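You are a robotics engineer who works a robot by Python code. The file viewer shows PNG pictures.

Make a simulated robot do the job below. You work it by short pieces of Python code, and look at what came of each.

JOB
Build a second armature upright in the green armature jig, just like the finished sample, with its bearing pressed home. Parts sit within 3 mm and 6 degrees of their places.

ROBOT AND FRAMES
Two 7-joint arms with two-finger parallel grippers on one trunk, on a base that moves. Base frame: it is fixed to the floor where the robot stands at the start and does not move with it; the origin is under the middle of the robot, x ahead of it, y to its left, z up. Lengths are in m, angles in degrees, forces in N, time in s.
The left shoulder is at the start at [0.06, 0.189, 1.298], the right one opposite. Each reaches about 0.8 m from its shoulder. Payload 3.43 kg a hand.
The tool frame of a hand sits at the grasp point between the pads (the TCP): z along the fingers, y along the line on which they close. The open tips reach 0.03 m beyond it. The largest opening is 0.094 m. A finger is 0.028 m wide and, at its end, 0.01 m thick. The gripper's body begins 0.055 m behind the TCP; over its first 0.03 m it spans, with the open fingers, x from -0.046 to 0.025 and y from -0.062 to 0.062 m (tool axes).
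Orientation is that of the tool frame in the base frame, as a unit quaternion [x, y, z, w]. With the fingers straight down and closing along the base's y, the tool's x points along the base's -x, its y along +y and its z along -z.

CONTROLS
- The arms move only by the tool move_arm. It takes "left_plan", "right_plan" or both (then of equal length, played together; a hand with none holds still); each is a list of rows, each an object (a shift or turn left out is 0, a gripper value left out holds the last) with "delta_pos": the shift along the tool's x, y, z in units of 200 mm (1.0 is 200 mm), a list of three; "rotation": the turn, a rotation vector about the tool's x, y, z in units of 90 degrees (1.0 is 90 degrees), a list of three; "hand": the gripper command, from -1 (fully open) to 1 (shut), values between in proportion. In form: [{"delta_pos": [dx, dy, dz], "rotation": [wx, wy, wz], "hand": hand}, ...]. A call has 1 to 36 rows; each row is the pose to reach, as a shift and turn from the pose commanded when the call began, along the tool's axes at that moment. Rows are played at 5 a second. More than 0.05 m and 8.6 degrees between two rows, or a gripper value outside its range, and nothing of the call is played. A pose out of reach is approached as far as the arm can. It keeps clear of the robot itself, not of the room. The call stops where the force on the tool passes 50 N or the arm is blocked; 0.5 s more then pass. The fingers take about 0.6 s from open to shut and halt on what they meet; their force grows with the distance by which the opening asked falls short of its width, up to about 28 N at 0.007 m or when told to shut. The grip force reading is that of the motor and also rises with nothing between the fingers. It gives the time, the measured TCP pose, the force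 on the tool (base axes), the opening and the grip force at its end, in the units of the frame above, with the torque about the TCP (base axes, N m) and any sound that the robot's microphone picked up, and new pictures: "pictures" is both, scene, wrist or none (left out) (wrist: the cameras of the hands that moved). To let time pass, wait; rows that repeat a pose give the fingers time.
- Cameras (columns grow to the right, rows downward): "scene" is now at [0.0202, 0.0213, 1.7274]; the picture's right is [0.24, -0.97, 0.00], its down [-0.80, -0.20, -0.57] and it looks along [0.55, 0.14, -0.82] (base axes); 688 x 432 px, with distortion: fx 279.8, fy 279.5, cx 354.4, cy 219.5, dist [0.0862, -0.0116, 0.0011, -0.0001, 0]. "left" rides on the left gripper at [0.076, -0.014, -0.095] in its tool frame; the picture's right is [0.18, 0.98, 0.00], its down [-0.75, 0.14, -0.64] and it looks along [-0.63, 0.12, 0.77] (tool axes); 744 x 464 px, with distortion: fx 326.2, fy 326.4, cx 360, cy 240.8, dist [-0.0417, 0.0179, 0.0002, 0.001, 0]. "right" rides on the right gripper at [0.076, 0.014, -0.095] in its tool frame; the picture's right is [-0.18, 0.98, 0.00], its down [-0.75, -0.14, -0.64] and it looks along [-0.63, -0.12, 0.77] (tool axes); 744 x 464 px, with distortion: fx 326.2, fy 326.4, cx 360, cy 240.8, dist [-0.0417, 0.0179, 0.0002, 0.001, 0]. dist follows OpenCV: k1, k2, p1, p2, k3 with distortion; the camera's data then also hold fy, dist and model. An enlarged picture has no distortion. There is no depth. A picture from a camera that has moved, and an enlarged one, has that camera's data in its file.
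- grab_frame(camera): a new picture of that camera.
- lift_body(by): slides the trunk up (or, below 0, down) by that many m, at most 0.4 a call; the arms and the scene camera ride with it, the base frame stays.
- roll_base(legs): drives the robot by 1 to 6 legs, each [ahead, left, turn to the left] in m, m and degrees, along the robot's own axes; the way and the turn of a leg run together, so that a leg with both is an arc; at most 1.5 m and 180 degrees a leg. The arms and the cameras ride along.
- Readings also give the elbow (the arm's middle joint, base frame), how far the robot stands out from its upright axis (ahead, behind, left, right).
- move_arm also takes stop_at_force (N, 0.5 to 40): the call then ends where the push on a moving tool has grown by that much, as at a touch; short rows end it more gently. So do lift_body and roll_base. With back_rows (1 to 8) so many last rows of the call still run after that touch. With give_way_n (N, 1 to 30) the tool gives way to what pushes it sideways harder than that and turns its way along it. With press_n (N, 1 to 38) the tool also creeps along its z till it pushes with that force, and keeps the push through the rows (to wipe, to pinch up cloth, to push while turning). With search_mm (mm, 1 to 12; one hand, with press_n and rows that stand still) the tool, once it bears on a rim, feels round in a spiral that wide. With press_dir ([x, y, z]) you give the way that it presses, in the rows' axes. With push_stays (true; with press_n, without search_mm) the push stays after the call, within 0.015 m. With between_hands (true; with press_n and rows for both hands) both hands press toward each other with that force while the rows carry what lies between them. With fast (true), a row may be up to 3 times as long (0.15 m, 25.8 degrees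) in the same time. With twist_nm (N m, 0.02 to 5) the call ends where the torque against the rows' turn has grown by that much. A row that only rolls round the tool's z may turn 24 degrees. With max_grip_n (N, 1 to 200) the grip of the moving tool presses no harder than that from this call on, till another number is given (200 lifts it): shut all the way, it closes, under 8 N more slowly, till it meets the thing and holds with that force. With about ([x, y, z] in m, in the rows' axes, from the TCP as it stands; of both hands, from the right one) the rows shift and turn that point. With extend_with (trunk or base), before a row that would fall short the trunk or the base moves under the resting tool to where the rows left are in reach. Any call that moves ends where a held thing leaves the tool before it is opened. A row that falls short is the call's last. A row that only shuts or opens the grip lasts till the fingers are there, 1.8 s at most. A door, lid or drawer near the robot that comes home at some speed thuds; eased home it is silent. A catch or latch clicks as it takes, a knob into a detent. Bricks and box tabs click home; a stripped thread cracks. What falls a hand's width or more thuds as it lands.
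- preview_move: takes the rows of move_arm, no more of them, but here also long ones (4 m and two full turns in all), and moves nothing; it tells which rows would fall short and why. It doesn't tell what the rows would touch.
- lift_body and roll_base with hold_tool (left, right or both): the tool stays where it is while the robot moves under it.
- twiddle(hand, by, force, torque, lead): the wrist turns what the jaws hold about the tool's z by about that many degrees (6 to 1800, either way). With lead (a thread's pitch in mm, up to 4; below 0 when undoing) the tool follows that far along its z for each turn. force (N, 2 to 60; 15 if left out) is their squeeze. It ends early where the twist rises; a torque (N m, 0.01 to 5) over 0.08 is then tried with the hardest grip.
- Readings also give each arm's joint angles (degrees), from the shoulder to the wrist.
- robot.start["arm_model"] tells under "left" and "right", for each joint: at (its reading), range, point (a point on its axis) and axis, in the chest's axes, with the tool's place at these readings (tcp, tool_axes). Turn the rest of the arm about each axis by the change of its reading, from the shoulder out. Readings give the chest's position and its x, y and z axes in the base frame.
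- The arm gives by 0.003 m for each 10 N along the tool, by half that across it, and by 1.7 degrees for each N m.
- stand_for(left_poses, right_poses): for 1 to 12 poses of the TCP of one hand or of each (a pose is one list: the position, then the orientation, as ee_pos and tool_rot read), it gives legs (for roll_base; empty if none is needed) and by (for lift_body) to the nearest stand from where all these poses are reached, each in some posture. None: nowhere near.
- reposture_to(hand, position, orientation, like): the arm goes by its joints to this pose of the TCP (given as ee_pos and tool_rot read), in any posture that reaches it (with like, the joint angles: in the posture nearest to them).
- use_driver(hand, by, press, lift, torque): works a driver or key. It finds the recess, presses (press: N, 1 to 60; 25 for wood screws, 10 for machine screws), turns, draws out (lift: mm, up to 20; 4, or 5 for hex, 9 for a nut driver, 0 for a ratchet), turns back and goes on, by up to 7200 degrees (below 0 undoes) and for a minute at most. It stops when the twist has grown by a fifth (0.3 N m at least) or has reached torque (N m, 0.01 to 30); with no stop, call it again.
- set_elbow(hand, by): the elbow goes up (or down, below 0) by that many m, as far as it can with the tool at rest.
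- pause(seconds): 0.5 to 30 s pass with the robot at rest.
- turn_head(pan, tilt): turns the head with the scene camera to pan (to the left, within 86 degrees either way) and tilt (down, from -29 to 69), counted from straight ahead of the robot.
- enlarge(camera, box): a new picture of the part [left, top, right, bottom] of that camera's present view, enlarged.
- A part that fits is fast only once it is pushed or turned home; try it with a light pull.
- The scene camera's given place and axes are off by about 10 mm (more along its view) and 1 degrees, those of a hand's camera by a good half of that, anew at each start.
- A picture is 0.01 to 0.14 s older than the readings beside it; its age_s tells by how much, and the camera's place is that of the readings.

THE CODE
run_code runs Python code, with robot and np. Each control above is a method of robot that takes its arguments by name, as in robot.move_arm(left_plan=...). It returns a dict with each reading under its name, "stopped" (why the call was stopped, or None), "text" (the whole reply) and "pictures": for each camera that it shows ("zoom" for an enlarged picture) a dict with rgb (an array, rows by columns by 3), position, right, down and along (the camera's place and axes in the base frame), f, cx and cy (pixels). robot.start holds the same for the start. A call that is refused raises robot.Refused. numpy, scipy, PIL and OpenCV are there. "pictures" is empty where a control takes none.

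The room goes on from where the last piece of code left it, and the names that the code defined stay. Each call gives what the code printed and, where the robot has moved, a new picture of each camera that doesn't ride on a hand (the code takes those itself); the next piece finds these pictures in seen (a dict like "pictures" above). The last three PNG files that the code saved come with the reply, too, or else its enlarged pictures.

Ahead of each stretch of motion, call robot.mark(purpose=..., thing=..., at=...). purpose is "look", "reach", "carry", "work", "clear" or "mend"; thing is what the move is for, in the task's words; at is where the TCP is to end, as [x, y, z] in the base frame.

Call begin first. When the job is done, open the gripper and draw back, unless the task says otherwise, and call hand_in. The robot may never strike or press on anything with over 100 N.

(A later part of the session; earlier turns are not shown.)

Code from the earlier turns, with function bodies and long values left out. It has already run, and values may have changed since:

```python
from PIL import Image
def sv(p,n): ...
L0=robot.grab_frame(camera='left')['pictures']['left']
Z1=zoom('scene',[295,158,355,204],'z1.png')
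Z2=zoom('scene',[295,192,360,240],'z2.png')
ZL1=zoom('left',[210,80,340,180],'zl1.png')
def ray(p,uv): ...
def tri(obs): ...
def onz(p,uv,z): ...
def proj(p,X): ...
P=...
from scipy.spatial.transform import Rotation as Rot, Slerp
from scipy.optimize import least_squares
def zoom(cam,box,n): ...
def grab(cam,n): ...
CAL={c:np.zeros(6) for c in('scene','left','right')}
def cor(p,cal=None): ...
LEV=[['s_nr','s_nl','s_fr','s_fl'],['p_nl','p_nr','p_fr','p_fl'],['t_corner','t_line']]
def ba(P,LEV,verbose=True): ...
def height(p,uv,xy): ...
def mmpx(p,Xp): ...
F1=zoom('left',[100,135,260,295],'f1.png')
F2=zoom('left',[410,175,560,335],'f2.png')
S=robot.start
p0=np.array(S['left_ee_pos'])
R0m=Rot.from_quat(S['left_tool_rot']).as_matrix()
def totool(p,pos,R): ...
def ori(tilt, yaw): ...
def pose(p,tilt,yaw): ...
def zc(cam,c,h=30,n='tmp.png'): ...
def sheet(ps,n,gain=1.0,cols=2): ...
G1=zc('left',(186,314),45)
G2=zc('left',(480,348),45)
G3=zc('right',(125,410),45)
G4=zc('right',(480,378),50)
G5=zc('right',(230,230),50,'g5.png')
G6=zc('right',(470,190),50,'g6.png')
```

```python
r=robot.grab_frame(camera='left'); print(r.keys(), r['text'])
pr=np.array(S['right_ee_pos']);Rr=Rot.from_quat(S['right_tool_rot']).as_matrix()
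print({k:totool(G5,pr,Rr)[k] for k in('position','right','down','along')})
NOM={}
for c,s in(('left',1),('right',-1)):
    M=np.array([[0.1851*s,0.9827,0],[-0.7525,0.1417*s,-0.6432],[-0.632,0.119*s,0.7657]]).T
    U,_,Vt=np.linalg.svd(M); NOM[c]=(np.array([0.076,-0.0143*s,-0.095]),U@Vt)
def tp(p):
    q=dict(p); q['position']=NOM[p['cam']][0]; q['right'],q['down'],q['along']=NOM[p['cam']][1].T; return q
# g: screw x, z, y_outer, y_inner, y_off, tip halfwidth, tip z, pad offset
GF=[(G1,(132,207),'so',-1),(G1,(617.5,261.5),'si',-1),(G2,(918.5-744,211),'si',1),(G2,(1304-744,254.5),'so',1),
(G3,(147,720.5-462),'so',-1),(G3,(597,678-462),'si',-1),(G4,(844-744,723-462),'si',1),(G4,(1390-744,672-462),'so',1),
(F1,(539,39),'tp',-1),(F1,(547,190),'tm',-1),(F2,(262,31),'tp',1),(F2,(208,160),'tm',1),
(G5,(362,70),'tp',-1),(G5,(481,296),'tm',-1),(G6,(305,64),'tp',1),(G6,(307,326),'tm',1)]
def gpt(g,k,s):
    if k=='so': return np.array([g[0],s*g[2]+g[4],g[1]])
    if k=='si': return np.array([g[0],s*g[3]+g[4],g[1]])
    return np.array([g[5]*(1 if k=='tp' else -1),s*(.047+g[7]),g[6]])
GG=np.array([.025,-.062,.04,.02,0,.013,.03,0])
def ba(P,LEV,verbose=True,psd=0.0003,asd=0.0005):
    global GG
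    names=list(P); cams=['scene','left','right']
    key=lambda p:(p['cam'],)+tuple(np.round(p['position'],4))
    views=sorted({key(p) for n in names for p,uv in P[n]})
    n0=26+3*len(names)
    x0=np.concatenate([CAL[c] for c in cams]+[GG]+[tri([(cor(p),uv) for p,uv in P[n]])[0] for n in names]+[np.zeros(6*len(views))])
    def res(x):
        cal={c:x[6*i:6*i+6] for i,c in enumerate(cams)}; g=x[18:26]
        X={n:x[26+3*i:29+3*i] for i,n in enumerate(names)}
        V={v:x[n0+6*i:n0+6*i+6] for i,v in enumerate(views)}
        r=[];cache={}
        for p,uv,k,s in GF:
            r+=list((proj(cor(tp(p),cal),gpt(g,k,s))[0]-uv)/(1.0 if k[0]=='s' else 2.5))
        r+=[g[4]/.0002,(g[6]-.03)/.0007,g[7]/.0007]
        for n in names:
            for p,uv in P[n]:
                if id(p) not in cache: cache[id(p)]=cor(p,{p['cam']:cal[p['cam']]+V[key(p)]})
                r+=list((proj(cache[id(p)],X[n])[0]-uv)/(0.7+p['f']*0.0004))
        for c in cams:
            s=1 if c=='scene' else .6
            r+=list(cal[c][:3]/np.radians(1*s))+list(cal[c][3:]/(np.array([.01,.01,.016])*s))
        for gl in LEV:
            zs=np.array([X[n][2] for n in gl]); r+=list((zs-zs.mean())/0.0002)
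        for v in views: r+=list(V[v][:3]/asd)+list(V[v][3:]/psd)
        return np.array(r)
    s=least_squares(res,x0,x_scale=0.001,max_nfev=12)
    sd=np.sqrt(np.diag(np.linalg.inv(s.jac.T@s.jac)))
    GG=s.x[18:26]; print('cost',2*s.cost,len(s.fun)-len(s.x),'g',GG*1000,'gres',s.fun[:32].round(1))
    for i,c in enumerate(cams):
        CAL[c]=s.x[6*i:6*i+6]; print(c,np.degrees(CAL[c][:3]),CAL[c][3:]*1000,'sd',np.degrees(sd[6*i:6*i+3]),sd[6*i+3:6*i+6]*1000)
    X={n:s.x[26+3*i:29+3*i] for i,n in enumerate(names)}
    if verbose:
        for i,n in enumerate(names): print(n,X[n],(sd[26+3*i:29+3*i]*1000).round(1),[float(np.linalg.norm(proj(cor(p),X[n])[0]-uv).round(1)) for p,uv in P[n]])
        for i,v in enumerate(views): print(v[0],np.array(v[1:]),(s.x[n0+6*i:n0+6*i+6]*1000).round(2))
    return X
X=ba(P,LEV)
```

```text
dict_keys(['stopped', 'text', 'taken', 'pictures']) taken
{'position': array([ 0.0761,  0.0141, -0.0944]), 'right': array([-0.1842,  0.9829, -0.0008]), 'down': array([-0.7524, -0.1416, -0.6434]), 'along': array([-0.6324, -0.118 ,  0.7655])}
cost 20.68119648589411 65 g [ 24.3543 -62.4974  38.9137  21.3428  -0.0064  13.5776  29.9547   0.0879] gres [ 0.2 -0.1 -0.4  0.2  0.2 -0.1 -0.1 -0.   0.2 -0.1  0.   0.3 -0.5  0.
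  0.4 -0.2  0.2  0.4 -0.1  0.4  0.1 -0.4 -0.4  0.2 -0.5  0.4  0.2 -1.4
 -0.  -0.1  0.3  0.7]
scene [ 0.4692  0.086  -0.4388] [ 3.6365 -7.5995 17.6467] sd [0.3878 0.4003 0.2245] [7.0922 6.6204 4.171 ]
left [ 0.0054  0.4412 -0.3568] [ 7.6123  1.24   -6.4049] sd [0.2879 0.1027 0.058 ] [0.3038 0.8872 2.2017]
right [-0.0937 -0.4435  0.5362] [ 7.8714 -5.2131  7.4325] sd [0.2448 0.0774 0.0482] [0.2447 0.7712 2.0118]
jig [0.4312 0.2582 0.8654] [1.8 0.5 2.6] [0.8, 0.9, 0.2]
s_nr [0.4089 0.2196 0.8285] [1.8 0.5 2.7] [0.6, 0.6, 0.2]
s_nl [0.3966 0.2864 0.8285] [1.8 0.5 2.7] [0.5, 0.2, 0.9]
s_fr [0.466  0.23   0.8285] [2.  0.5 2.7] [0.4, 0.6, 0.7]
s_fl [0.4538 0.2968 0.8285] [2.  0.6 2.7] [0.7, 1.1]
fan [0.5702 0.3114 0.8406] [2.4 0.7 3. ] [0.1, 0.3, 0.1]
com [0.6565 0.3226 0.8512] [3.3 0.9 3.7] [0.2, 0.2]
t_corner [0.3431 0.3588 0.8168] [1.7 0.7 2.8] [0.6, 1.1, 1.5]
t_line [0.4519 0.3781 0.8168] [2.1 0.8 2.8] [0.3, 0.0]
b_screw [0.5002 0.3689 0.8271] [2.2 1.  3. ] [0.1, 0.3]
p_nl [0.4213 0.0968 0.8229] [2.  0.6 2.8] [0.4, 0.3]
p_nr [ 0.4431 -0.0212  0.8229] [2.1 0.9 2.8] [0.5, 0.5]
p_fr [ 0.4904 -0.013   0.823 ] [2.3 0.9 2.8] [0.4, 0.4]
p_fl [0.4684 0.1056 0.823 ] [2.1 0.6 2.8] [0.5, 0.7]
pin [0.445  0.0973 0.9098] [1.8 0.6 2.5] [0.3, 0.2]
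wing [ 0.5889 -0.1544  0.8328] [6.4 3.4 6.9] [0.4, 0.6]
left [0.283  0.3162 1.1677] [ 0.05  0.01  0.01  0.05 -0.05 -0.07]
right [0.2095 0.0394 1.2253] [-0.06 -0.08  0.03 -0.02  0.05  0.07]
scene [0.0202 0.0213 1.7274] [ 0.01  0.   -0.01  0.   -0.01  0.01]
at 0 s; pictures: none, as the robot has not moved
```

```python
zb=X['b_screw'][2]-0.001
c1=cor(Z1);c2=cor(Z2)
hb=onz(c1,(477,369),zb); print('holder',hb,mmpx(c1,hb))
for n,uv in dict(htop=(476,317),collar=(475,311),s14=(474,291),s12=(468,166),s10=(465,117),top=(463,87)).items(): print(n,height(c1,uv,hb[:2]))
sb=onz(c1,(229,358),zb); print('sample',sb)
print('bearing',onz(c1,(370,353),zb+.007))
print('core top',height(c2,(421,111),onz(c2,(427,220),zb)[:2]))
AM=S['arm_model']['left']
def fk(q):
    R=np.eye(3);t=np.zeros(3);pts=[]
    for i in range(7):
        pts.append(R@np.array(AM['point'][i])+t)
        Ri=Rot.from_rotvec(np.array(AM['axis'][i])*np.radians(q[i]-AM['at'][i])).as_matrix()
        p=np.array(AM['point'][i]); t=R@(p-Ri@p)+t; R=R@Ri
    return R@np.array(AM['tcp'])+t,R@np.array(AM['tool_axes']).T,pts
lo,hi=np.array(AM['range']).T
def ik(p,R,chest,q0=None):
    q0=np.array(AM['at']) if q0 is None else q0
    def f(q):
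        a,B,_=fk(q); return np.r_[(a+chest-p)*1000,np.degrees(Rot.from_matrix(B@R.T).as_rotvec()),(q-q0)*0.003]
    s=least_squares(f,np.clip(q0,lo+3.1,hi-3.1),bounds=(lo+3,hi-3)); return s.x,np.linalg.norm(s.fun[:6])
T={'shaft0':([.742,.26,1.03],0,0),'shaft15':([.742,.26,1.03],15,0),'shaft25':([.742,.26,1.03],25,0),'shaft25l':([.742,.26,.98],25,0),
'jigS0':([.431,.258,1.05],0,0),'jigS15':([.431,.258,1.05],15,0),'jigS25':([.431,.258,1.05],25,0),
'fan':([.556,.325,.856],40,-45),'jigFhi':([.417,.272,1.04],40,-45),'jigFlo':([.417,.272,.9],40,-45),
'fan-80':([.567,.33,.856],40,-80),'jigFhi-80':([.428,.278,1.04],40,-80),'jigFlo-80':([.428,.278,.9],40,-80),
'fan80':([.567,.29,.856],40,80),'jigFhi80':([.428,.238,1.04],40,80),'jigFlo80':([.428,.238,.9],40,80),
'core':([.647,.242,.89],0,0),'com':([.656,.323,.86],0,0),'jigC':([.431,.258,1.08],0,0),
'brg100':([.735,.295,.857],20,100),'jigB100':([.433,.248,1.04],20,100),'brg55':([.725,.295,.857],25,55),'jigB55':([.423,.248,1.04],25,55)}
for ch in([.15,0,1.2],[.18,0,1.25],[.15,0,1.25],[.18,-.08,1.2]):
    print(ch)
    for k,(p,t,y) in T.items():
        q,e=ik(np.array(p),ori(t,y),np.array(ch)); print('  ',k,q.round(0),round(e,1))
```

```text
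holder [0.7435 0.2603 0.8261] 0.4399989371392286
htop [0.7437 0.2595 0.8606]
collar [0.7437 0.2598 0.8645]
s14 [0.7437 0.2597 0.8773]
s12 [0.7438 0.2592 0.9521]
s10 [0.7438 0.2593 0.9792]
top [0.7438 0.2594 0.9953]
sample [0.7221 0.3674 0.8261]
bearing [0.7349 0.3061 0.8331]
core top [0.6473 0.2415 0.9023]
[0.15, 0, 1.2]
   shaft0 [  8.  61. -12.  76.   0.  52.  -8.] 3.9
   shaft15 [  9.  45.   8.  78.   4.  34. -12.] 0.0
   shaft25 [  9.  39.  13.  86.  13.  18. -21.] 0.0
   shaft25l [  9.  44.  17.  83.  19.  12. -27.] 0.0
   jigS0 [ 18.   2.  20. 135.   0.  22. -18.] 0.0
   jigS15 [ 23. -15.  38. 136.  37.  10. -59.] 0.0
   jigS25 [  28.  -15.   37.  143.  124.   14. -150.] 0.0
   fan [ 42.  61.  15. 103. -89. -40.   2.] 0.0
   jigFhi [  57.  -15.   60.  117.   60.   47. -155.] 0.0
   jigFlo [ 57.  46.  28. 127. -77. -40. -33.] 0.0
   fan-80 [  39.   70.    8.   84. -134.  -52.   21.] 0.0
   jigFhi-80 [  48.   19.   24.  121.   40.   52. -163.] 0.0
   jigFlo-80 [  48.   53.   14.  119. -123.  -37.   -7.] 0.0
   fan80 [ -5.  58.  21. 100.  86. -40.  -2.] 0.0
   jigFhi80 [-22. -15.  59. 117. -60.  47. 155.] 0.0
   jigFlo80 [-22.  40.  37. 121.  80. -40.  29.] 0.0
   core [ 7. 53. 16. 84.  0. 27. -7.] 0.0
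   com [ 17.  62.  13.  75.   0.  30. -17.] 0.0
   jigC [ 18.  -2.  17. 135.   0.  29. -18.] 0.0
   brg100 [  4.  83.  -2.  53. 154. -52. -67.] 0.0
   jigB100 [ -2. -15.  53. 115. -34.  36. 132.] 0.0
   brg55 [  4.  72.  -0.  81. 119. -22. -73.] 0.0
   jigB55 [ -4. -15.  43. 138. -87.  21. 143.] 0.0
[0.18, 0, 1.25]
   shaft0 [ 8. 55.  6. 71.  0. 48. -8.] 0.0
   shaft15 [  9.  44.  13.  85.   6.  23. -15.] 0.0
   shaft25 [ 10.  34.  29.  84.  27.   9. -35.] 0.0
   shaft25l [ 10.  60.  -8. 105. -72.  -4.  63.] 0.0
   jigS0 [ 20.   7.  28. 138.   0.   7. -20.] 0.0
   jigS15 [  27.  -15.   52.  135.  125.    8. -152.] 0.0
   jigS25 [  36.  -15.   54.  138.  134.   22. -169.] 2.5
   fan [ 46.  69.  17.  99. -85. -40.  -7.] 0.0
   jigFhi [  64.  -15.   74.  110.   60.   45. -165.] 0.0
   jigFlo [ 64.  55.  33. 119. -75. -39. -43.] 0.0
   fan-80 [  42.   76.    8.   83. -132.  -48.   15.] 0.0
   jigFhi-80 [  53.   11.   49.  107.   39.   49. -168.] 0.0
   jigFlo-80 [  53.   62.   15.  116. -119.  -32.  -18.] 0.0
   fan80 [ -5.  64.  26.  96.  78. -41.   9.] 0.0
   jigFhi80 [-25. -15.  73. 114. -66.  43. 168.] 0.0
   jigFlo80 [-26.  46.  47. 112.  74. -40.  41.] 0.0
   core [ 8. 57. 19. 86.  0. 18. -8.] 0.0
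   com [ 18.  66.  16.  77.   0.  22. -18.] 0.0
   jigC [ 20.   2.  24. 140.   0.  15. -20.] 0.0
   brg100 [  4.  85.  -0.  58. 150. -43. -61.] 0.0
   jigB100 [ -2. -15.  63. 116. -46.  28. 145.] 0.0
   brg55 [  5.  76.   2.  83.  97. -19. -50.] 0.0
   jigB55 [  -5.  -15.   59.  134. -110.   23.  169.] 2.0
[0.15, 0, 1.25]
   shaft0 [  8.  68. -12.  71.   0.  52.  -8.] 1.0
   shaft15 [  9.  50.  10.  77.   5.  28. -13.] 0.0
   shaft25 [  9.  44.  17.  83.  19.  12. -27.] 0.0
   shaft25l [  9.  47.  26.  75.  26.   9. -34.] 0.0
   jigS0 [ 18.  10.  27. 133.   0.  11. -18.] 0.0
   jigS15 [  23.  -15.   55.  127.   95.    6. -117.] 0.0
   jigS25 [  28.  -15.   56.  132.  142.   19. -169.] 0.6
   fan [ 42.  70.  15.  95. -87. -40.  -1.] 0.0
   jigFhi [  57.  -15.   76.  106.   64.   45. -161.] 0.0
   jigFlo [  56.   14.   92.   71.   70.   40. -169.] 5.0
   fan-80 [  39.   79.    7.   77. -133.  -51.   20.] 0.0
   jigFhi-80 [  48.   14.   48.  104.   41.   50. -165.] 0.0
   jigFlo-80 [  48.   62.   14.  113. -119.  -35.  -12.] 0.0
   fan80 [ -5.  67.  21.  93.  84. -40.   1.] 0.0
   jigFhi80 [-22. -15.  76. 106. -64.  44. 161.] 0.0
   jigFlo80 [-22.  49.  41. 112.  76. -40.  33.] 0.0
   core [ 7. 61. 16. 79.  0. 24. -7.] 0.0
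   com [ 17.  71.  12.  70.   0.  28. -17.] 0.0
   jigC [ 18.   5.  23. 135.   0.  17. -18.] 0.0
   brg100 [  4.  94.  -4.  43. 155. -52. -68.] 0.0
   jigB100 [ -2. -15.  68. 106. -39.  32. 138.] 0.0
   brg55 [  4.  81.  -1.  74. 115. -21. -69.] 0.0
   jigB55 [  -4.  -15.   61.  127. -106.   22.  163.] 0.0
[0.18, -0.08, 1.2]
   shaft0 [ 17.  60. -12.  78.   0.  52. -17.] 2.5
   shaft15 [ 19.  43.   9.  81.   9.  33. -26.] 0.0
   shaft25 [ 20.  35.  18.  86.  26.  19. -43.] 0.0
   shaft25l [ 20.  37.  28.  78.  33.  15. -51.] 0.0
   jigS0 [ 38.   4.  20. 133.   0.  23. -38.] 0.0
   jigS15 [ 47. -15.  42. 129.  38.  18. -83.] 0.0
   jigS25 [  55.  -15.   42.  134.   78.   21. -130.] 0.0
   fan [  54.   65.   10.   96. -109.  -42.   13.] 0.0
   jigFhi [  72.    1.   48.  111.   47.   52. -157.] 0.0
   jigFlo [  72.   51.   16.  123. -105.  -36.  -15.] 0.0
   fan-80 [  49.   74.    6.   74. -145.  -60.   24.] 0.0
   jigFhi-80 [  61.   40.  -12.  133.   30.   52. -166.] 4.6
   jigFlo-80 [  61.   54.   13.  109. -144.  -43.    4.] 0.0
   fan80 [ 10.  53.  29. 101.  67. -41.   4.] 0.0
   jigFhi80 [  0. -15.  53. 131. -88.  39. 164.] 0.0
   jigFlo80 [  0.  30.  55. 119.  57. -49.  31.] 0.0
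   core [ 18.  52.  17.  87.   0.  25. -18.] 0.0
   com [ 27.  63.  12.  75.   0.  30. -27.] 0.0
   jigC [ 38.  -0.  17. 133.   0.  30. -38.] 0.0
   brg100 [ 13.  79.  -0.  61. 151. -44. -71.] 0.0
   jigB100 [ 19. -15.  49. 122. -45.  28. 122.] 0.0
   brg55 [ 15.  71.  -1.  86. 105. -16. -68.] 0.0
   jigB55 [ 27. -12.  37. 144.  45. -16. -18.] 0.0
at 0 s; pictures: none, as the robot has not moved
```

```python
robot.mark(purpose='reach',thing='shaft',at=[0.744,0.26,0.955])
r=robot.roll_base(legs=[[0.15,0,0]]); print(r['text'])
if r['stopped'] is None:
    r=robot.lift_body(by=-0.09,hold_tool='left'); print(r['text'])
L1=grab('left','l1.png'); R1=grab('right','r1.png')
print(totool(L1,np.array(r['left_ee_pos']),Rot.from_quat(r['left_tool_rot']).as_matrix())['position'])
```

```text
time: 1.9
left_ee_pos: [0.5106, 0.3322, 1.0731]
left_tool_rot: [-0.001, 1.0, -0.001, -0.002]
left_wrist_force: [0.3, -1.9, -0.5]
left_torque: [-0.04, 0.0, 0.01]
left_gripper_width: 0.094
left_grasp_force: 0.1
left_joint angles: [25.4, 24.9, 22.5, 113.3, 0.0, 19.4, -25.4]
left_elbow: [0.3997, 0.2758, 1.5249]
right_ee_pos: [0.4386, 0.0249, 1.1298]
right_tool_rot: [0.0, 1.0, -0.001, -0.002]
right_wrist_force: [0.5, 0.4, 0.7]
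right_torque: [0.03, 0.01, -0.02]
right_gripper_width: 0.0941
right_grasp_force: 0.2
right_joint angles: [-43.4, 14.3, 20.2, 118.9, 0.0, 26.7, 43.4]
right_elbow: [0.326, -0.0822, 1.561]
trunk travel left (down, up): [-0.87, 0.12]
robot x, y, heading: [0.1464, -0.0018, 0.2]
stands out: [0.413, 0.246, 0.393, 0.28]
chest position: [0.1539, 0.001, 1.2986]
chest axes: [[1.0, 0.0013, -0.0025], [-0.0013, 1.0, -0.0011], [0.0025, 0.0011, 1.0]]
head pan, tilt: [14.0, 55.1]
time: 3.8
left_ee_pos: [0.5083, 0.3302, 1.0753]
left_tool_rot: [-0.001, 1.0, -0.001, -0.001]
left_wrist_force: [0.3, -0.1, -0.2]
left_torque: [-0.06, -0.01, 0.01]
left_gripper_width: 0.094
left_grasp_force: 0.0
left_joint angles: [25.3, 13.1, 17.2, 114.8, 0.0, 35.0, -25.3]
left_elbow: [0.344, 0.2509, 1.4813]
right_ee_pos: [0.4367, 0.0259, 1.0406]
right_tool_rot: [0.0, 1.0, -0.001, -0.001]
right_wrist_force: [0.3, 0.2, 0.6]
right_torque: [-0.01, 0.01, 0.01]
right_gripper_width: 0.0941
right_grasp_force: 0.0
right_joint angles: [-43.4, 13.8, 21.2, 118.1, 0.0, 26.9, 43.4]
right_elbow: [0.3275, -0.079, 1.47]
trunk travel left (down, up): [-0.78, 0.21]
robot x, y, heading: [0.1462, -0.0018, 0.2]
stands out: [0.412, 0.246, 0.393, 0.28]
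chest position: [0.1521, 0.0016, 1.2084]
chest axes: [[1.0, 0.0014, -0.001], [-0.0014, 1.0, -0.0011], [0.001, 0.0011, 1.0]]
head pan, tilt: [14.0, 55.1]
[ 0.0764 -0.0139 -0.0937]
at 4 s; pictures: scene, l1.png, r1.png
```

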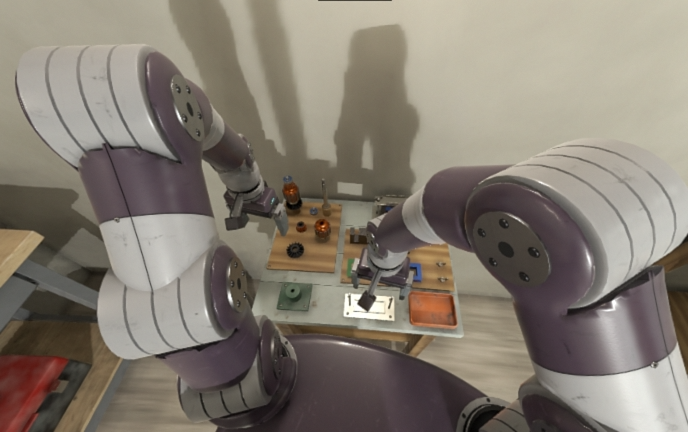

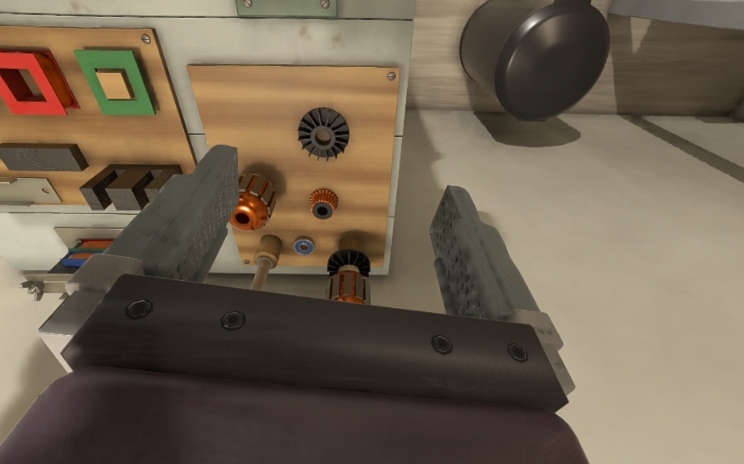

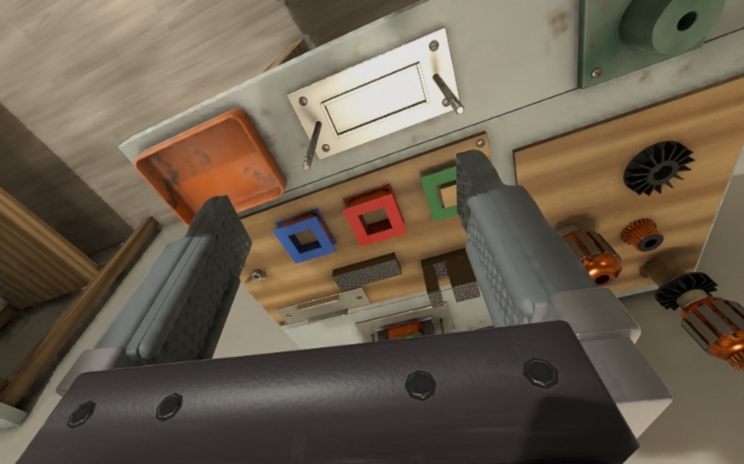

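```python
R_last=r
A1=zc('left',(350,110),52,'a1.png');A2=zc('left',(285,205),40,'a2.png');A3=zc('left',(305,262),42,'a3.png')
```

```text
at 4 s; pictures: a1.png, a2.png, a3.png
```

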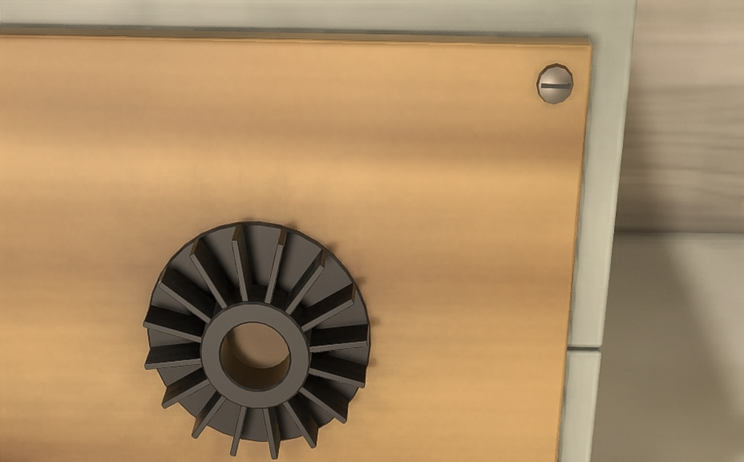

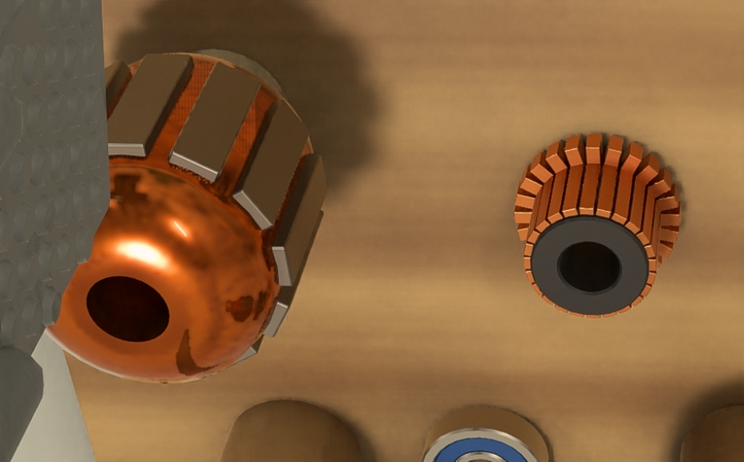

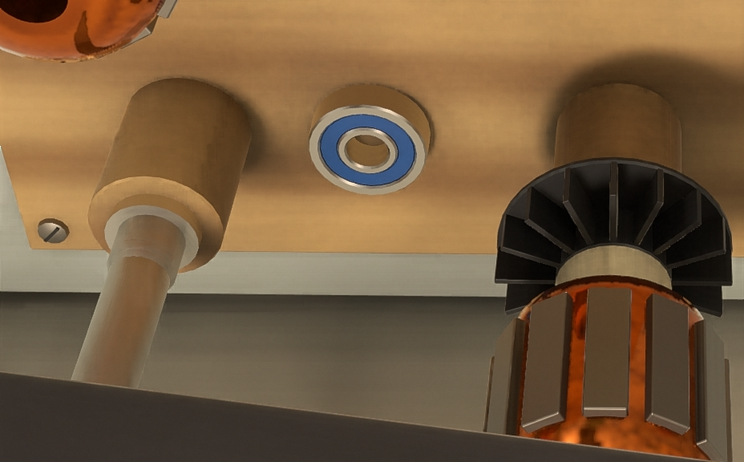

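```python
B1=zc('right',(650,50),50,'b1.png');B2=zc('right',(640,215),75,'b2.png');B3=zc('right',(385,105),75,'b3.png')
```

```text
Traceback (most recent call last):
  File "code15", line 2, in <module>
    B1=zc('right',(650,50),50,'b1.png');B2=zc('right',(640,215),75,'b2.png');B3=zc('right',(385,105),75,'b3.png')
                                           ~~^^^^^^^^^^^^^^^^^^^^^^^^^^^^^^^
  File "code10", line 3, in zc
    z=robot.enlarge(camera=cam,box=[int(round(v)) for v in (c[0]-h*1.6,c[1]-h,c[0]+h*1.6,c[1]+h)])
Refused: 760 is not a number from 0 to 744
at 4 s; pictures: b1.png
```

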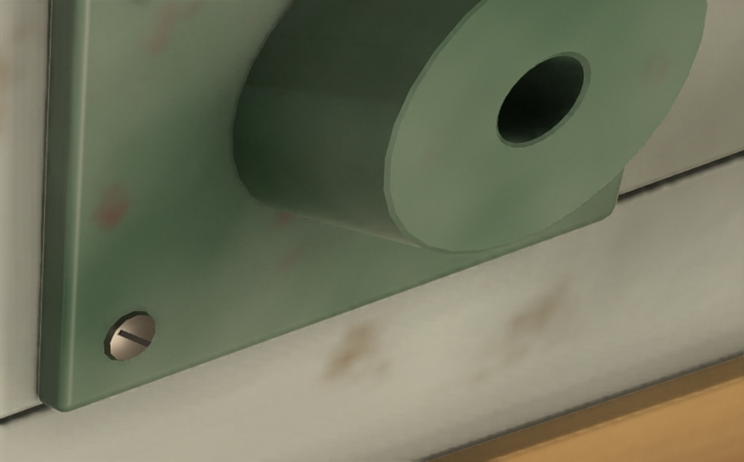

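```python
C1=zc('scene',(308,198),26,'c1.png');C2=zc('scene',(305,243),28,'c2.png');C3=zc('scene',(295,290),28)
A4=zc('left',(330,40),40); A5=zc('left',(285,40),40)
print(C3['rgb'].shape,A5['rgb'].shape)
im=np.zeros((462,688+744,3),np.uint8); im[:433,:688]=C3['rgb']; im[:,688:]=A5['rgb']; Image.fromarray(im).save('c3.png')
```

```text
(433, 688, 3) (462, 744, 3)
at 4 s; pictures: c1.png, c2.png, c3.png
```

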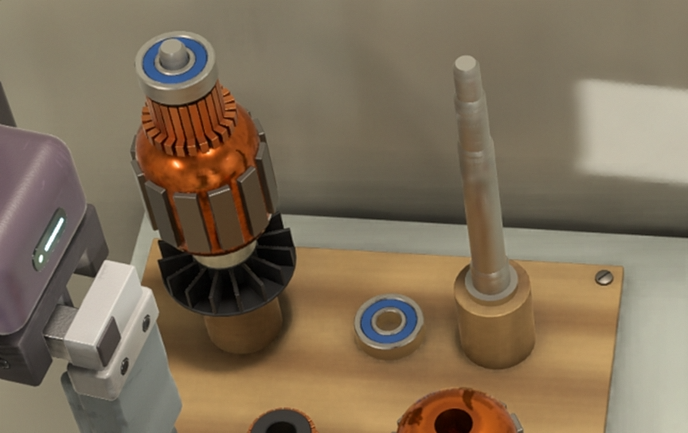

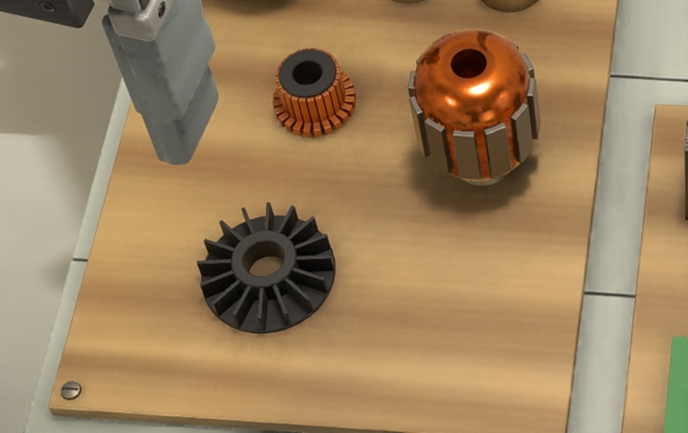

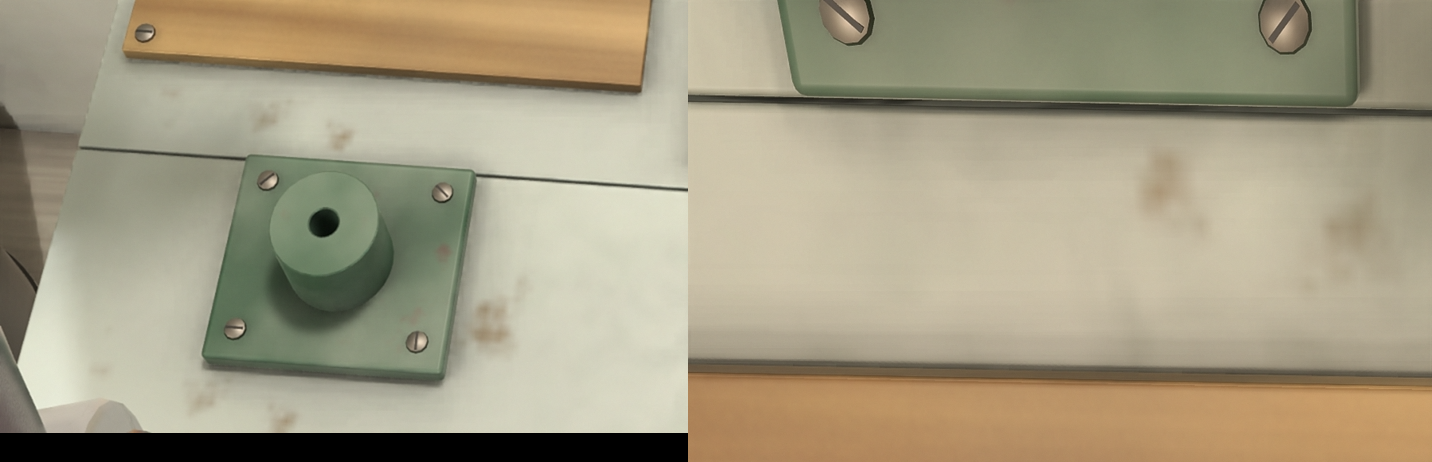

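```python
def zc(cam,c,h=30,n=None):
    W,H=(688,432) if cam=='scene' else (744,464)
    u=np.clip(c[0],h*1.6,W-h*1.6);v=np.clip(c[1],h,H-h)
    z=robot.enlarge(camera=cam,box=[int(round(k)) for k in (u-h*1.6,v-h,u+h*1.6,v+h)])
    p=z['pictures']['zoom']; p['cam']=cam
    if n: sv(p,n)
    return p
B2=zc('right',(640,215),72,'b2.png');B3=zc('right',(385,105),75,'b3.png');B4=zc('right',(700,310),62,'b4.png')
```

```text
at 4 s; pictures: b2.png, b3.png, b4.png
```

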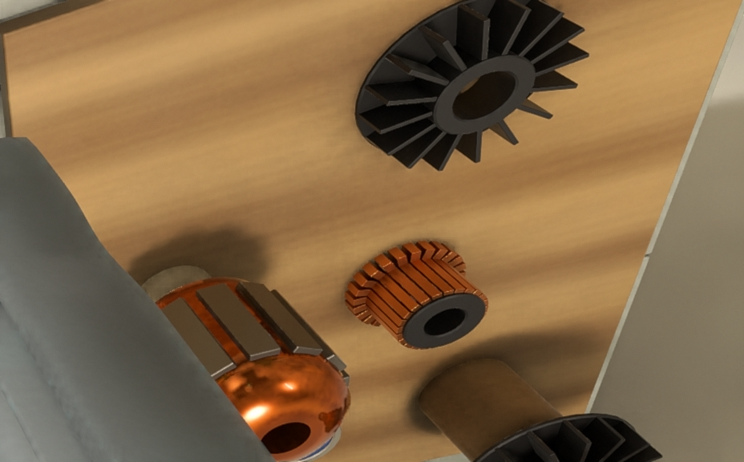

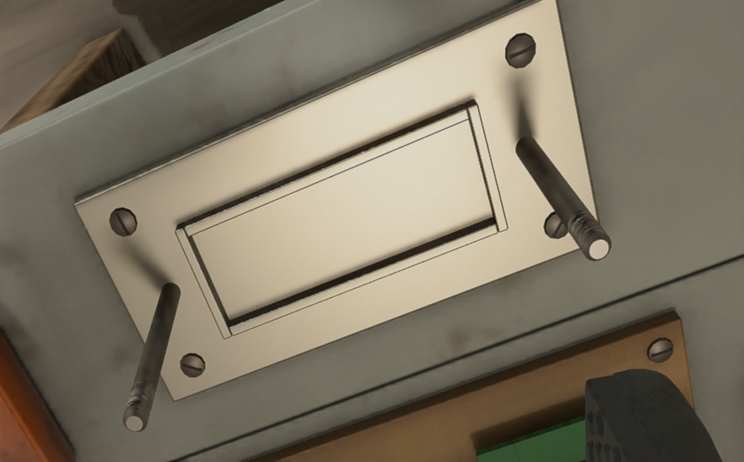

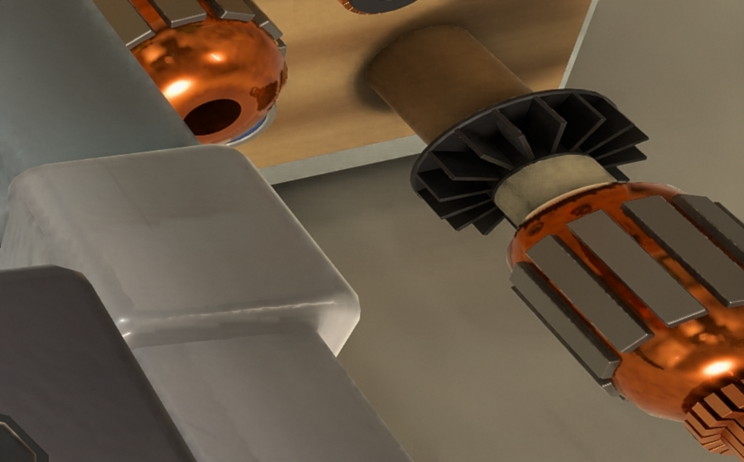

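```python
def add(n,*obs): P.setdefault(n,[]).extend(obs)
add('fan',(A1,(254.5,356.5)),(B2,(484.5,95)),(C2,(264.5,258.5)))
add('com',(A2,(589.5,268)),(B2,(444.5,322)),(C2,(307.5,72)))
add('core',(A2,(127.5,309)),(B2,(285.5,438.5)),(C2,(468.5,63.5)),(Z2,(421,111.5)))
add('brg',(A3,(367,150)),(C1,(388,320)),(Z1,(370,352.5)))
add('b_screw',(A1,(555,84)),(C2,(70.5,390)),(C3,(145,33)))
add('b_screw2',(A3,(53,231)),(C1,(604,277)),(Z1,(580,312.5)))
add('jig',(B1,(543,99.5)),(C3,(323.5,222)))
add('s_fr',(B1,(130,336)),(C3,(442.5,192)))
add('s_fl',(C3,(268,180)),(A5,(1284.5-688,22)))
add('s_nl',(C3,(235,328)));add('s_nr',(C3,(417,341)))
add('p_nl',(B3,(520.5,50)));add('p_nr',(B3,(123,221.5)));add('p_fr',(B3,(192.5,365)));add('pin',(B3,(598.5,249)))
add('stop',(C1,(465.5,64)),(Z1,(462.5,87)))
add('samtop',(C1,(171.5,47.5)),(Z1,(178.5,71)))
add('sambrg',(C1,(175,61)),(Z1,(180.5,84)))
add('collar',(C1,(491,280)),(Z1,(475,308)),(A3,(151.5,239)))
LEV.append(['b_screw','b_screw2'])
X=ba(P,LEV,psd=0.0005,asd=0.001)
def dia(p,a,b,z): return 1000*np.linalg.norm(onz(cor(p),a,z)-onz(cor(p),b,z))
print('jig hole',dia(ZL1,(313,318),(362,318),X['jig'][2]),'jig od',dia(ZL1,(247,315),(427,315),X['jig'][2]))
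print('fan bore',dia(A1,(219,356),(290,356),X['fan'][2]),'hub',dia(A1,(200,356),(310,356),X['fan'][2]),'od',dia(A1,(148,331),(370,331),X['b_screw'][2]+.001))
print('com bore',dia(A2,(557,268),(622,268),X['com'][2]),'od',dia(A2,(523,268),(656,268),X['com'][2]),'riser',dia(A2,(515,205),(681,205),X['b_screw'][2]+.003))
print('core bore',dia(A2,(86,309),(170,309),X['core'][2]),'od',dia(C2,(408,90),(541,90),X['core'][2]-.02))
print('brg bore',dia(A3,(345,150),(390,150),X['brg'][2]),'od',dia(A3,(309,150),(425,150),X['brg'][2]))
print('shaft',dia(C1,(454,70),(479,70),.99),dia(C1,(456,120),(488,120),.965),dia(C1,(465,210),(502,210),.91),dia(A3,(108,270),(175,270),.872),dia(A3,(82,350),(150,350),.897))
```

```text
cost 32.13450556461416 126 g [ 24.1927 -63.147   39.1453  21.4688  -0.0137  13.6387  29.9695   0.3784] gres [ 0.3 -0.3 -0.5  0.1  0.2  0.  -0.   0.1  0.  -0.   0.1  0.3 -0.4 -0.
  0.3 -0.2  0.3  0.5 -0.   0.5  0.1 -0.4 -0.3  0.2 -0.4  0.3  0.  -1.4
 -0.1 -0.1  0.3  0.7]
scene [ 0.3311  0.1707 -0.4049] [ 1.4483 -8.0722 18.6904] sd [0.2346 0.2357 0.1429] [3.896  3.8077 2.6037]
left [ 0.2144  0.4504 -0.3322] [ 7.5973  1.9097 -7.2603] sd [0.1758 0.0863 0.045 ] [0.2689 0.6832 2.0547]
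right [ 0.096  -0.4507  0.507 ] [ 7.9553 -4.6588  6.6412] sd [0.1641 0.0671 0.0422] [0.218  0.6232 1.8809]
jig [0.4292 0.2581 0.8664] [1.2 0.4 2.1] [3.2, 0.4, 0.9, 2.5, 0.9]
s_nr [0.4069 0.2195 0.8293] [1.3 0.4 2.2] [3.2, 0.0, 1.1, 0.4]
s_nl [0.3947 0.2863 0.8293] [1.3 0.5 2.2] [2.9, 0.5, 1.5, 0.5]
s_fr [0.4638 0.2298 0.8293] [1.3 0.5 2.2] [2.6, 0.7, 0.5, 2.6, 0.3]
s_fl [0.4516 0.2967 0.8294] [1.3 0.5 2.2] [3.2, 1.0, 0.6, 4.1]
fan [0.5684 0.3111 0.8406] [1.5 0.5 2.3] [1.4, 1.2, 1.0, 1.3, 1.7, 1.2]
com [0.6542 0.3223 0.8515] [1.7 0.6 2.4] [0.9, 1.0, 1.5, 1.0, 0.6]
t_corner [0.3412 0.3586 0.8177] [1.2 0.6 2.3] [2.0, 1.0, 1.7]
t_line [0.4498 0.3778 0.8177] [1.4 0.7 2.3] [1.0, 0.3]
b_screw [0.4981 0.3689 0.8277] [1.4 0.6 2.4] [1.0, 0.6, 2.8, 0.9, 0.1]
p_nl [0.4191 0.0968 0.8241] [1.3 0.5 2.3] [3.2, 0.4, 2.1]
p_nr [ 0.4407 -0.0209  0.8241] [1.3 0.7 2.3] [3.8, 0.7, 2.2]
p_fr [ 0.4878 -0.0125  0.8241] [1.4 0.7 2.3] [2.9, 0.3, 1.3]
p_fl [0.4661 0.1057 0.8241] [1.4 0.5 2.3] [2.3, 0.7]
pin [0.4435 0.0972 0.9106] [1.2 0.5 2.1] [2.1, 0.6, 1.1]
wing [ 0.5861 -0.1535  0.8336] [4.3 2.3 4.9] [0.8, 0.8]
core [0.6449 0.2415 0.9012] [1.6 0.5 2.2] [2.8, 1.0, 0.2, 0.5]
brg [0.7296 0.3044 0.8366] [2.4 0.7 2.9] [1.8, 1.0, 0.5]
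b_screw2 [0.7822 0.2239 0.8277] [2.3 0.8 2.4] [1.2, 0.2, 1.1]
stop [0.74   0.259  0.9961] [ 9.7  3.7 10.6] [0.5, 0.6]
samtop [0.7184 0.366  0.9985] [7.7 4.4 8.7] [0.4, 0.5]
sambrg [0.7181 0.3659 0.9918] [7.7 4.4 8.8] [0.4, 0.5]
collar [0.7382 0.2585 0.8692] [2.2 0.7 2.6] [0.3, 0.1, 1.7]
left [0.283  0.3162 1.1677] [ 0.55 -0.16  0.23  0.15 -0.25 -0.41]
left [0.4321 0.3163 1.1692] [-0.21 -0.11 -0.51 -0.28  0.16  0.18]
right [0.2095 0.0394 1.2253] [ 0.2  -0.18  0.11 -0.08 -0.05  0.02]
right [0.3609 0.0394 1.1355] [-0.37  0.25  0.24  0.27  0.08  0.15]
scene [0.0202 0.0213 1.7274] [ 0.12  0.07  0.05  0.02 -0.06  0.06]
scene [0.1705 0.0213 1.6376] [-0.11 -0.06 -0.07 -0.01  0.04 -0.04]
jig hole 10.805035577763423 jig od 39.637597112455694
fan bore 17.29945863328737 hub 26.80200839238465 od 55.38037408678416
com bore 13.635241985258887 od 27.899802925591295 riser 36.12305110304141
core bore 15.168044356055724 od 55.053892156647024
brg bore 11.301222382849788 od 29.132006633045854
shaft 9.320012679366403 12.192915749080333 14.828457546280527 15.963920989186882 15.487385517890532
at 4 s; pictures: none, as the robot has not moved
```

```python
def campose(p):
    M=np.stack([p['right'],p['down'],p['along']],1); R=M@NOM['left'][1].T
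    U,_,Vt=np.linalg.svd(R); R=U@Vt
    return np.array(p['position'])-R@NOM['left'][0],R
print(campose(L1))
CMD={'p':(campose(L1)[0]+np.array(R_last['left_ee_pos']))/2,'R':Rot.from_quat(R_last['left_tool_rot']).as_matrix(),'w':0.094}
def hv(w): return float(np.clip(1-2*w/0.094,-1,1))
def row(p,R,w=None):
    d={'delta_pos':[float(v) for v in CMD['R'].T@(np.array(p)-CMD['p'])/0.2],
       'rotation':[float(v) for v in Rot.from_matrix(CMD['R'].T@R).as_rotvec()/(np.pi/2)]}
    if w is not None: d['hand']=hv(w)
    return d
from math import comb
def path(ctrl,R1=None,w1=None,n=None,v=0.18,rot=(0,1),grip=(0,1),ease=True):
    # Bezier curve from the commanded pose through control points, eased in time
    pts=np.array([CMD['p']]+[np.array(c,float) for c in ctrl]); k=len(pts)-1
    t=np.linspace(0,1,400); B=sum(comb(k,i)*((1-t)**(k-i)*t**i)[:,None]*pts[i] for i in range(k+1))
    s=np.r_[0,np.cumsum(np.linalg.norm(np.diff(B,axis=0),axis=1))]+t*1e-9; Ln=s[-1]
    R1=CMD['R'] if R1 is None else R1
    rv=Rot.from_matrix(CMD['R'].T@R1).as_rotvec(); ang=np.degrees(np.linalg.norm(rv))
    if n is None: n=int(min(36,max(3,np.ceil(Ln/v*5)+1,np.ceil(ang/(rot[1]-rot[0])/5.2))))
    out=[]
    for i in range(1,n+1):
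        a=i/n; a=3*a*a-2*a**3 if ease else a
        p=np.array([np.interp(a*Ln,s,B[:,j]) for j in range(3)])
        b=np.clip((a-rot[0])/(rot[1]-rot[0]),0,1); g=np.clip((a-grip[0])/(grip[1]-grip[0]),0,1)
        out.append((p,CMD['R']@Rot.from_rotvec(rv*b).as_matrix(),None if w1 is None else CMD['w']+(w1-CMD['w'])*g))
    return out
def prev(ps):
    r=robot.preview_move(left_plan=[row(*a) for a in ps]); print(r['text']); return r
def show(r):
    print('t',r['time'],'stop',r['stopped'],'pos',r['left_ee_pos'],'cmd',CMD['p'],'F',r['left_wrist_force'],'T',r['left_torque'],'w',r['left_gripper_width'],'g',r['left_grasp_force'],'q',r['left_joint angles'],'chest',r['chest position'])
    print('  rot err',np.degrees(Rot.from_matrix(Rot.from_quat(r['left_tool_rot']).as_matrix()@CMD['R'].T).as_rotvec()).round(2))
    ex={k:v for k,v in r.items() if k not in S}
    if ex: print('  extra',ex)
    for l in r['text'].splitlines():
        if l.split(':')[0] not in r: print('  >',l)
def run(ps,**kw):
    global R_last
    r=robot.move_arm(left_plan=[row(*a) for a in ps],**kw); R_last=r
    if r['stopped'] is None and not any(k in kw for k in('press_n','give_way_n')): CMD['p'],CMD['R']=np.array(ps[-1][0],float),ps[-1][1]
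    else:
        pc,Rc=campose(robot.grab_frame(camera='left')['pictures']['left'])
        CMD['p']=(pc+np.array(r['left_ee_pos']))/2; CMD['R']=Rot.from_quat(r['left_tool_rot']).as_matrix()
    if ps[-1][2] is not None: CMD['w']=ps[-1][2]
    show(r); return r
D0=ori(0,0)
ps=path([[0.62,0.265,1.07],[0.712,0.2585,1.02]],D0,0.045)
prev(ps+[([.738,.2585,.957],D0,None),([.738,.2585,1.0],D0,None),([.738,.2585,1.02],D0,None),([.68,.2585,1.06],D0,None),([.55,.2585,1.06],D0,None),([.43,.2585,1.01],D0,None),([.43,.2585,.957],D0,None)]);
```

```text
(array([0.5077, 0.3305, 1.0739]), array([[-1.    , -0.0003, -0.0041],
       [-0.0003,  1.    , -0.0016],
       [ 0.0041, -0.0016, -1.    ]]))
left hand would fall short: row 11 (row 11: joint 6 at its end (1 is at the shoulder); short by 0.003 m and 0.0 degrees; another posture of the arm reaches the last pose; with extend_with the robot looks for a place from which the rows are in reach)
at 4 s; pictures: scene
```

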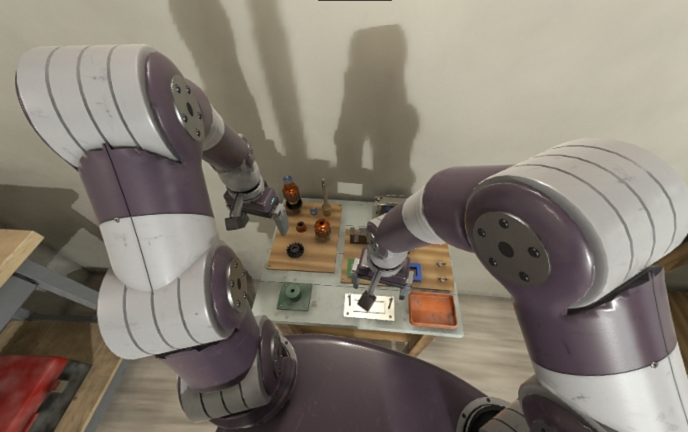

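```python
D6=ori(6,0)
ps=path([[0.62,0.265,1.07],[0.708,0.2585,1.015]],D6,0.045)
r=prev(ps+[([.738,.2585,.957],D6,None),([.738,.2585,1.0],D6,None),([.738,.2585,1.02],D6,None),([.68,.2585,1.06],D6,None),([.55,.2585,1.06],D6,None),([.43,.2585,1.01],D6,None),([.43,.2585,.957],D6,None)])
if 'short' not in r['text']:
    r=run(ps)
    L2=grab('left','l2.png'); print(campose(L2)[0])
    E1=zc('left',proj(cor(L2),[.738,.2585,.995])[0],50,'e1.png')
    E2=zc('left',proj(cor(L2),[.75,.27,.85])[0],60,'e2.png')
```

```text
every row is in reach
t 6.7 stop None pos [0.7067, 0.2592, 1.016] cmd [0.708  0.2585 1.015 ] F [-0.3, -0.4, 0.2] T [0.01, 0.03, -0.01] w 0.0444 g 0.1 q [8.1, 44.3, 11.0, 78.7, 1.1, 40.2, -8.9] chest [0.1518, 0.001, 1.2084]
  rot err [0.11 0.27 0.12]
  extra {"left joints allow a turn about the tool's z of": [160.0, -180.0]}
[0.708  0.258  1.0143]
at 7 s; pictures: scene, l2.png, e1.png, e2.png
```

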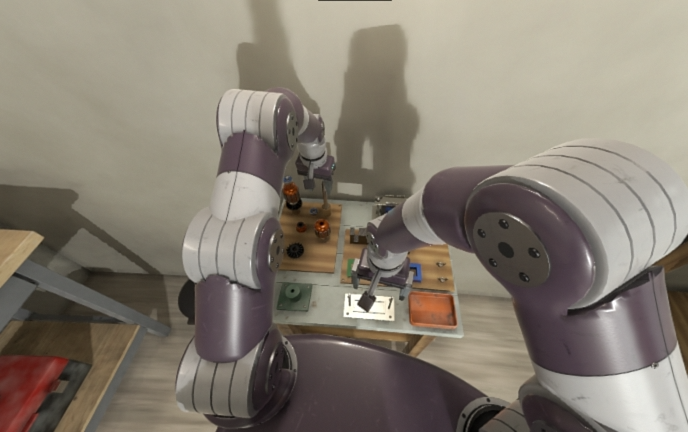

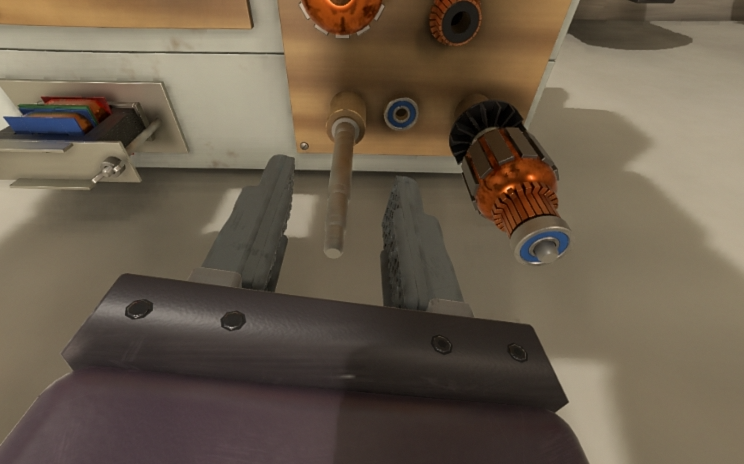

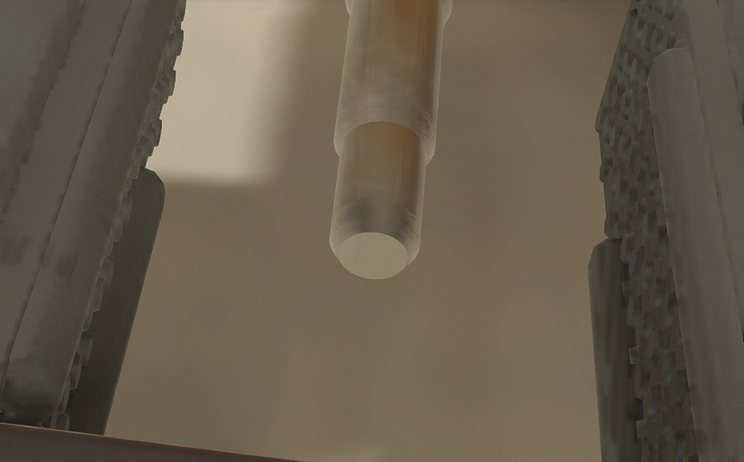

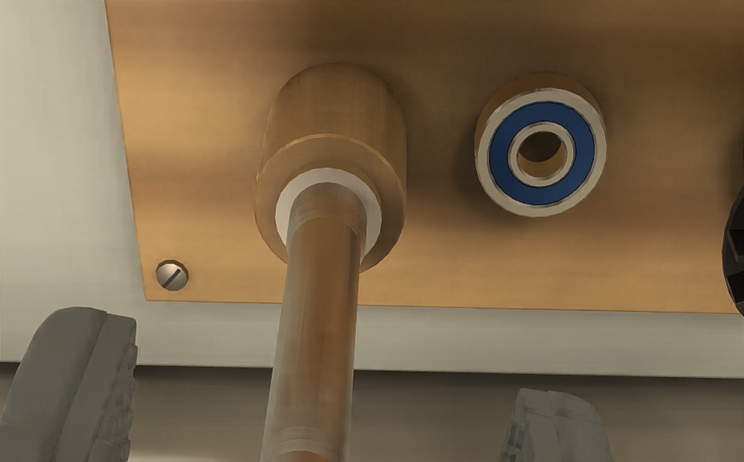

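```python
E3=zc('left',(535,225),50,'e3.png');E4=zc('left',(500,150),62,'e4.png');E5=zc('left',(400,50),56,'e5.png')
```

```text
at 7 s; pictures: e3.png, e4.png, e5.png
```

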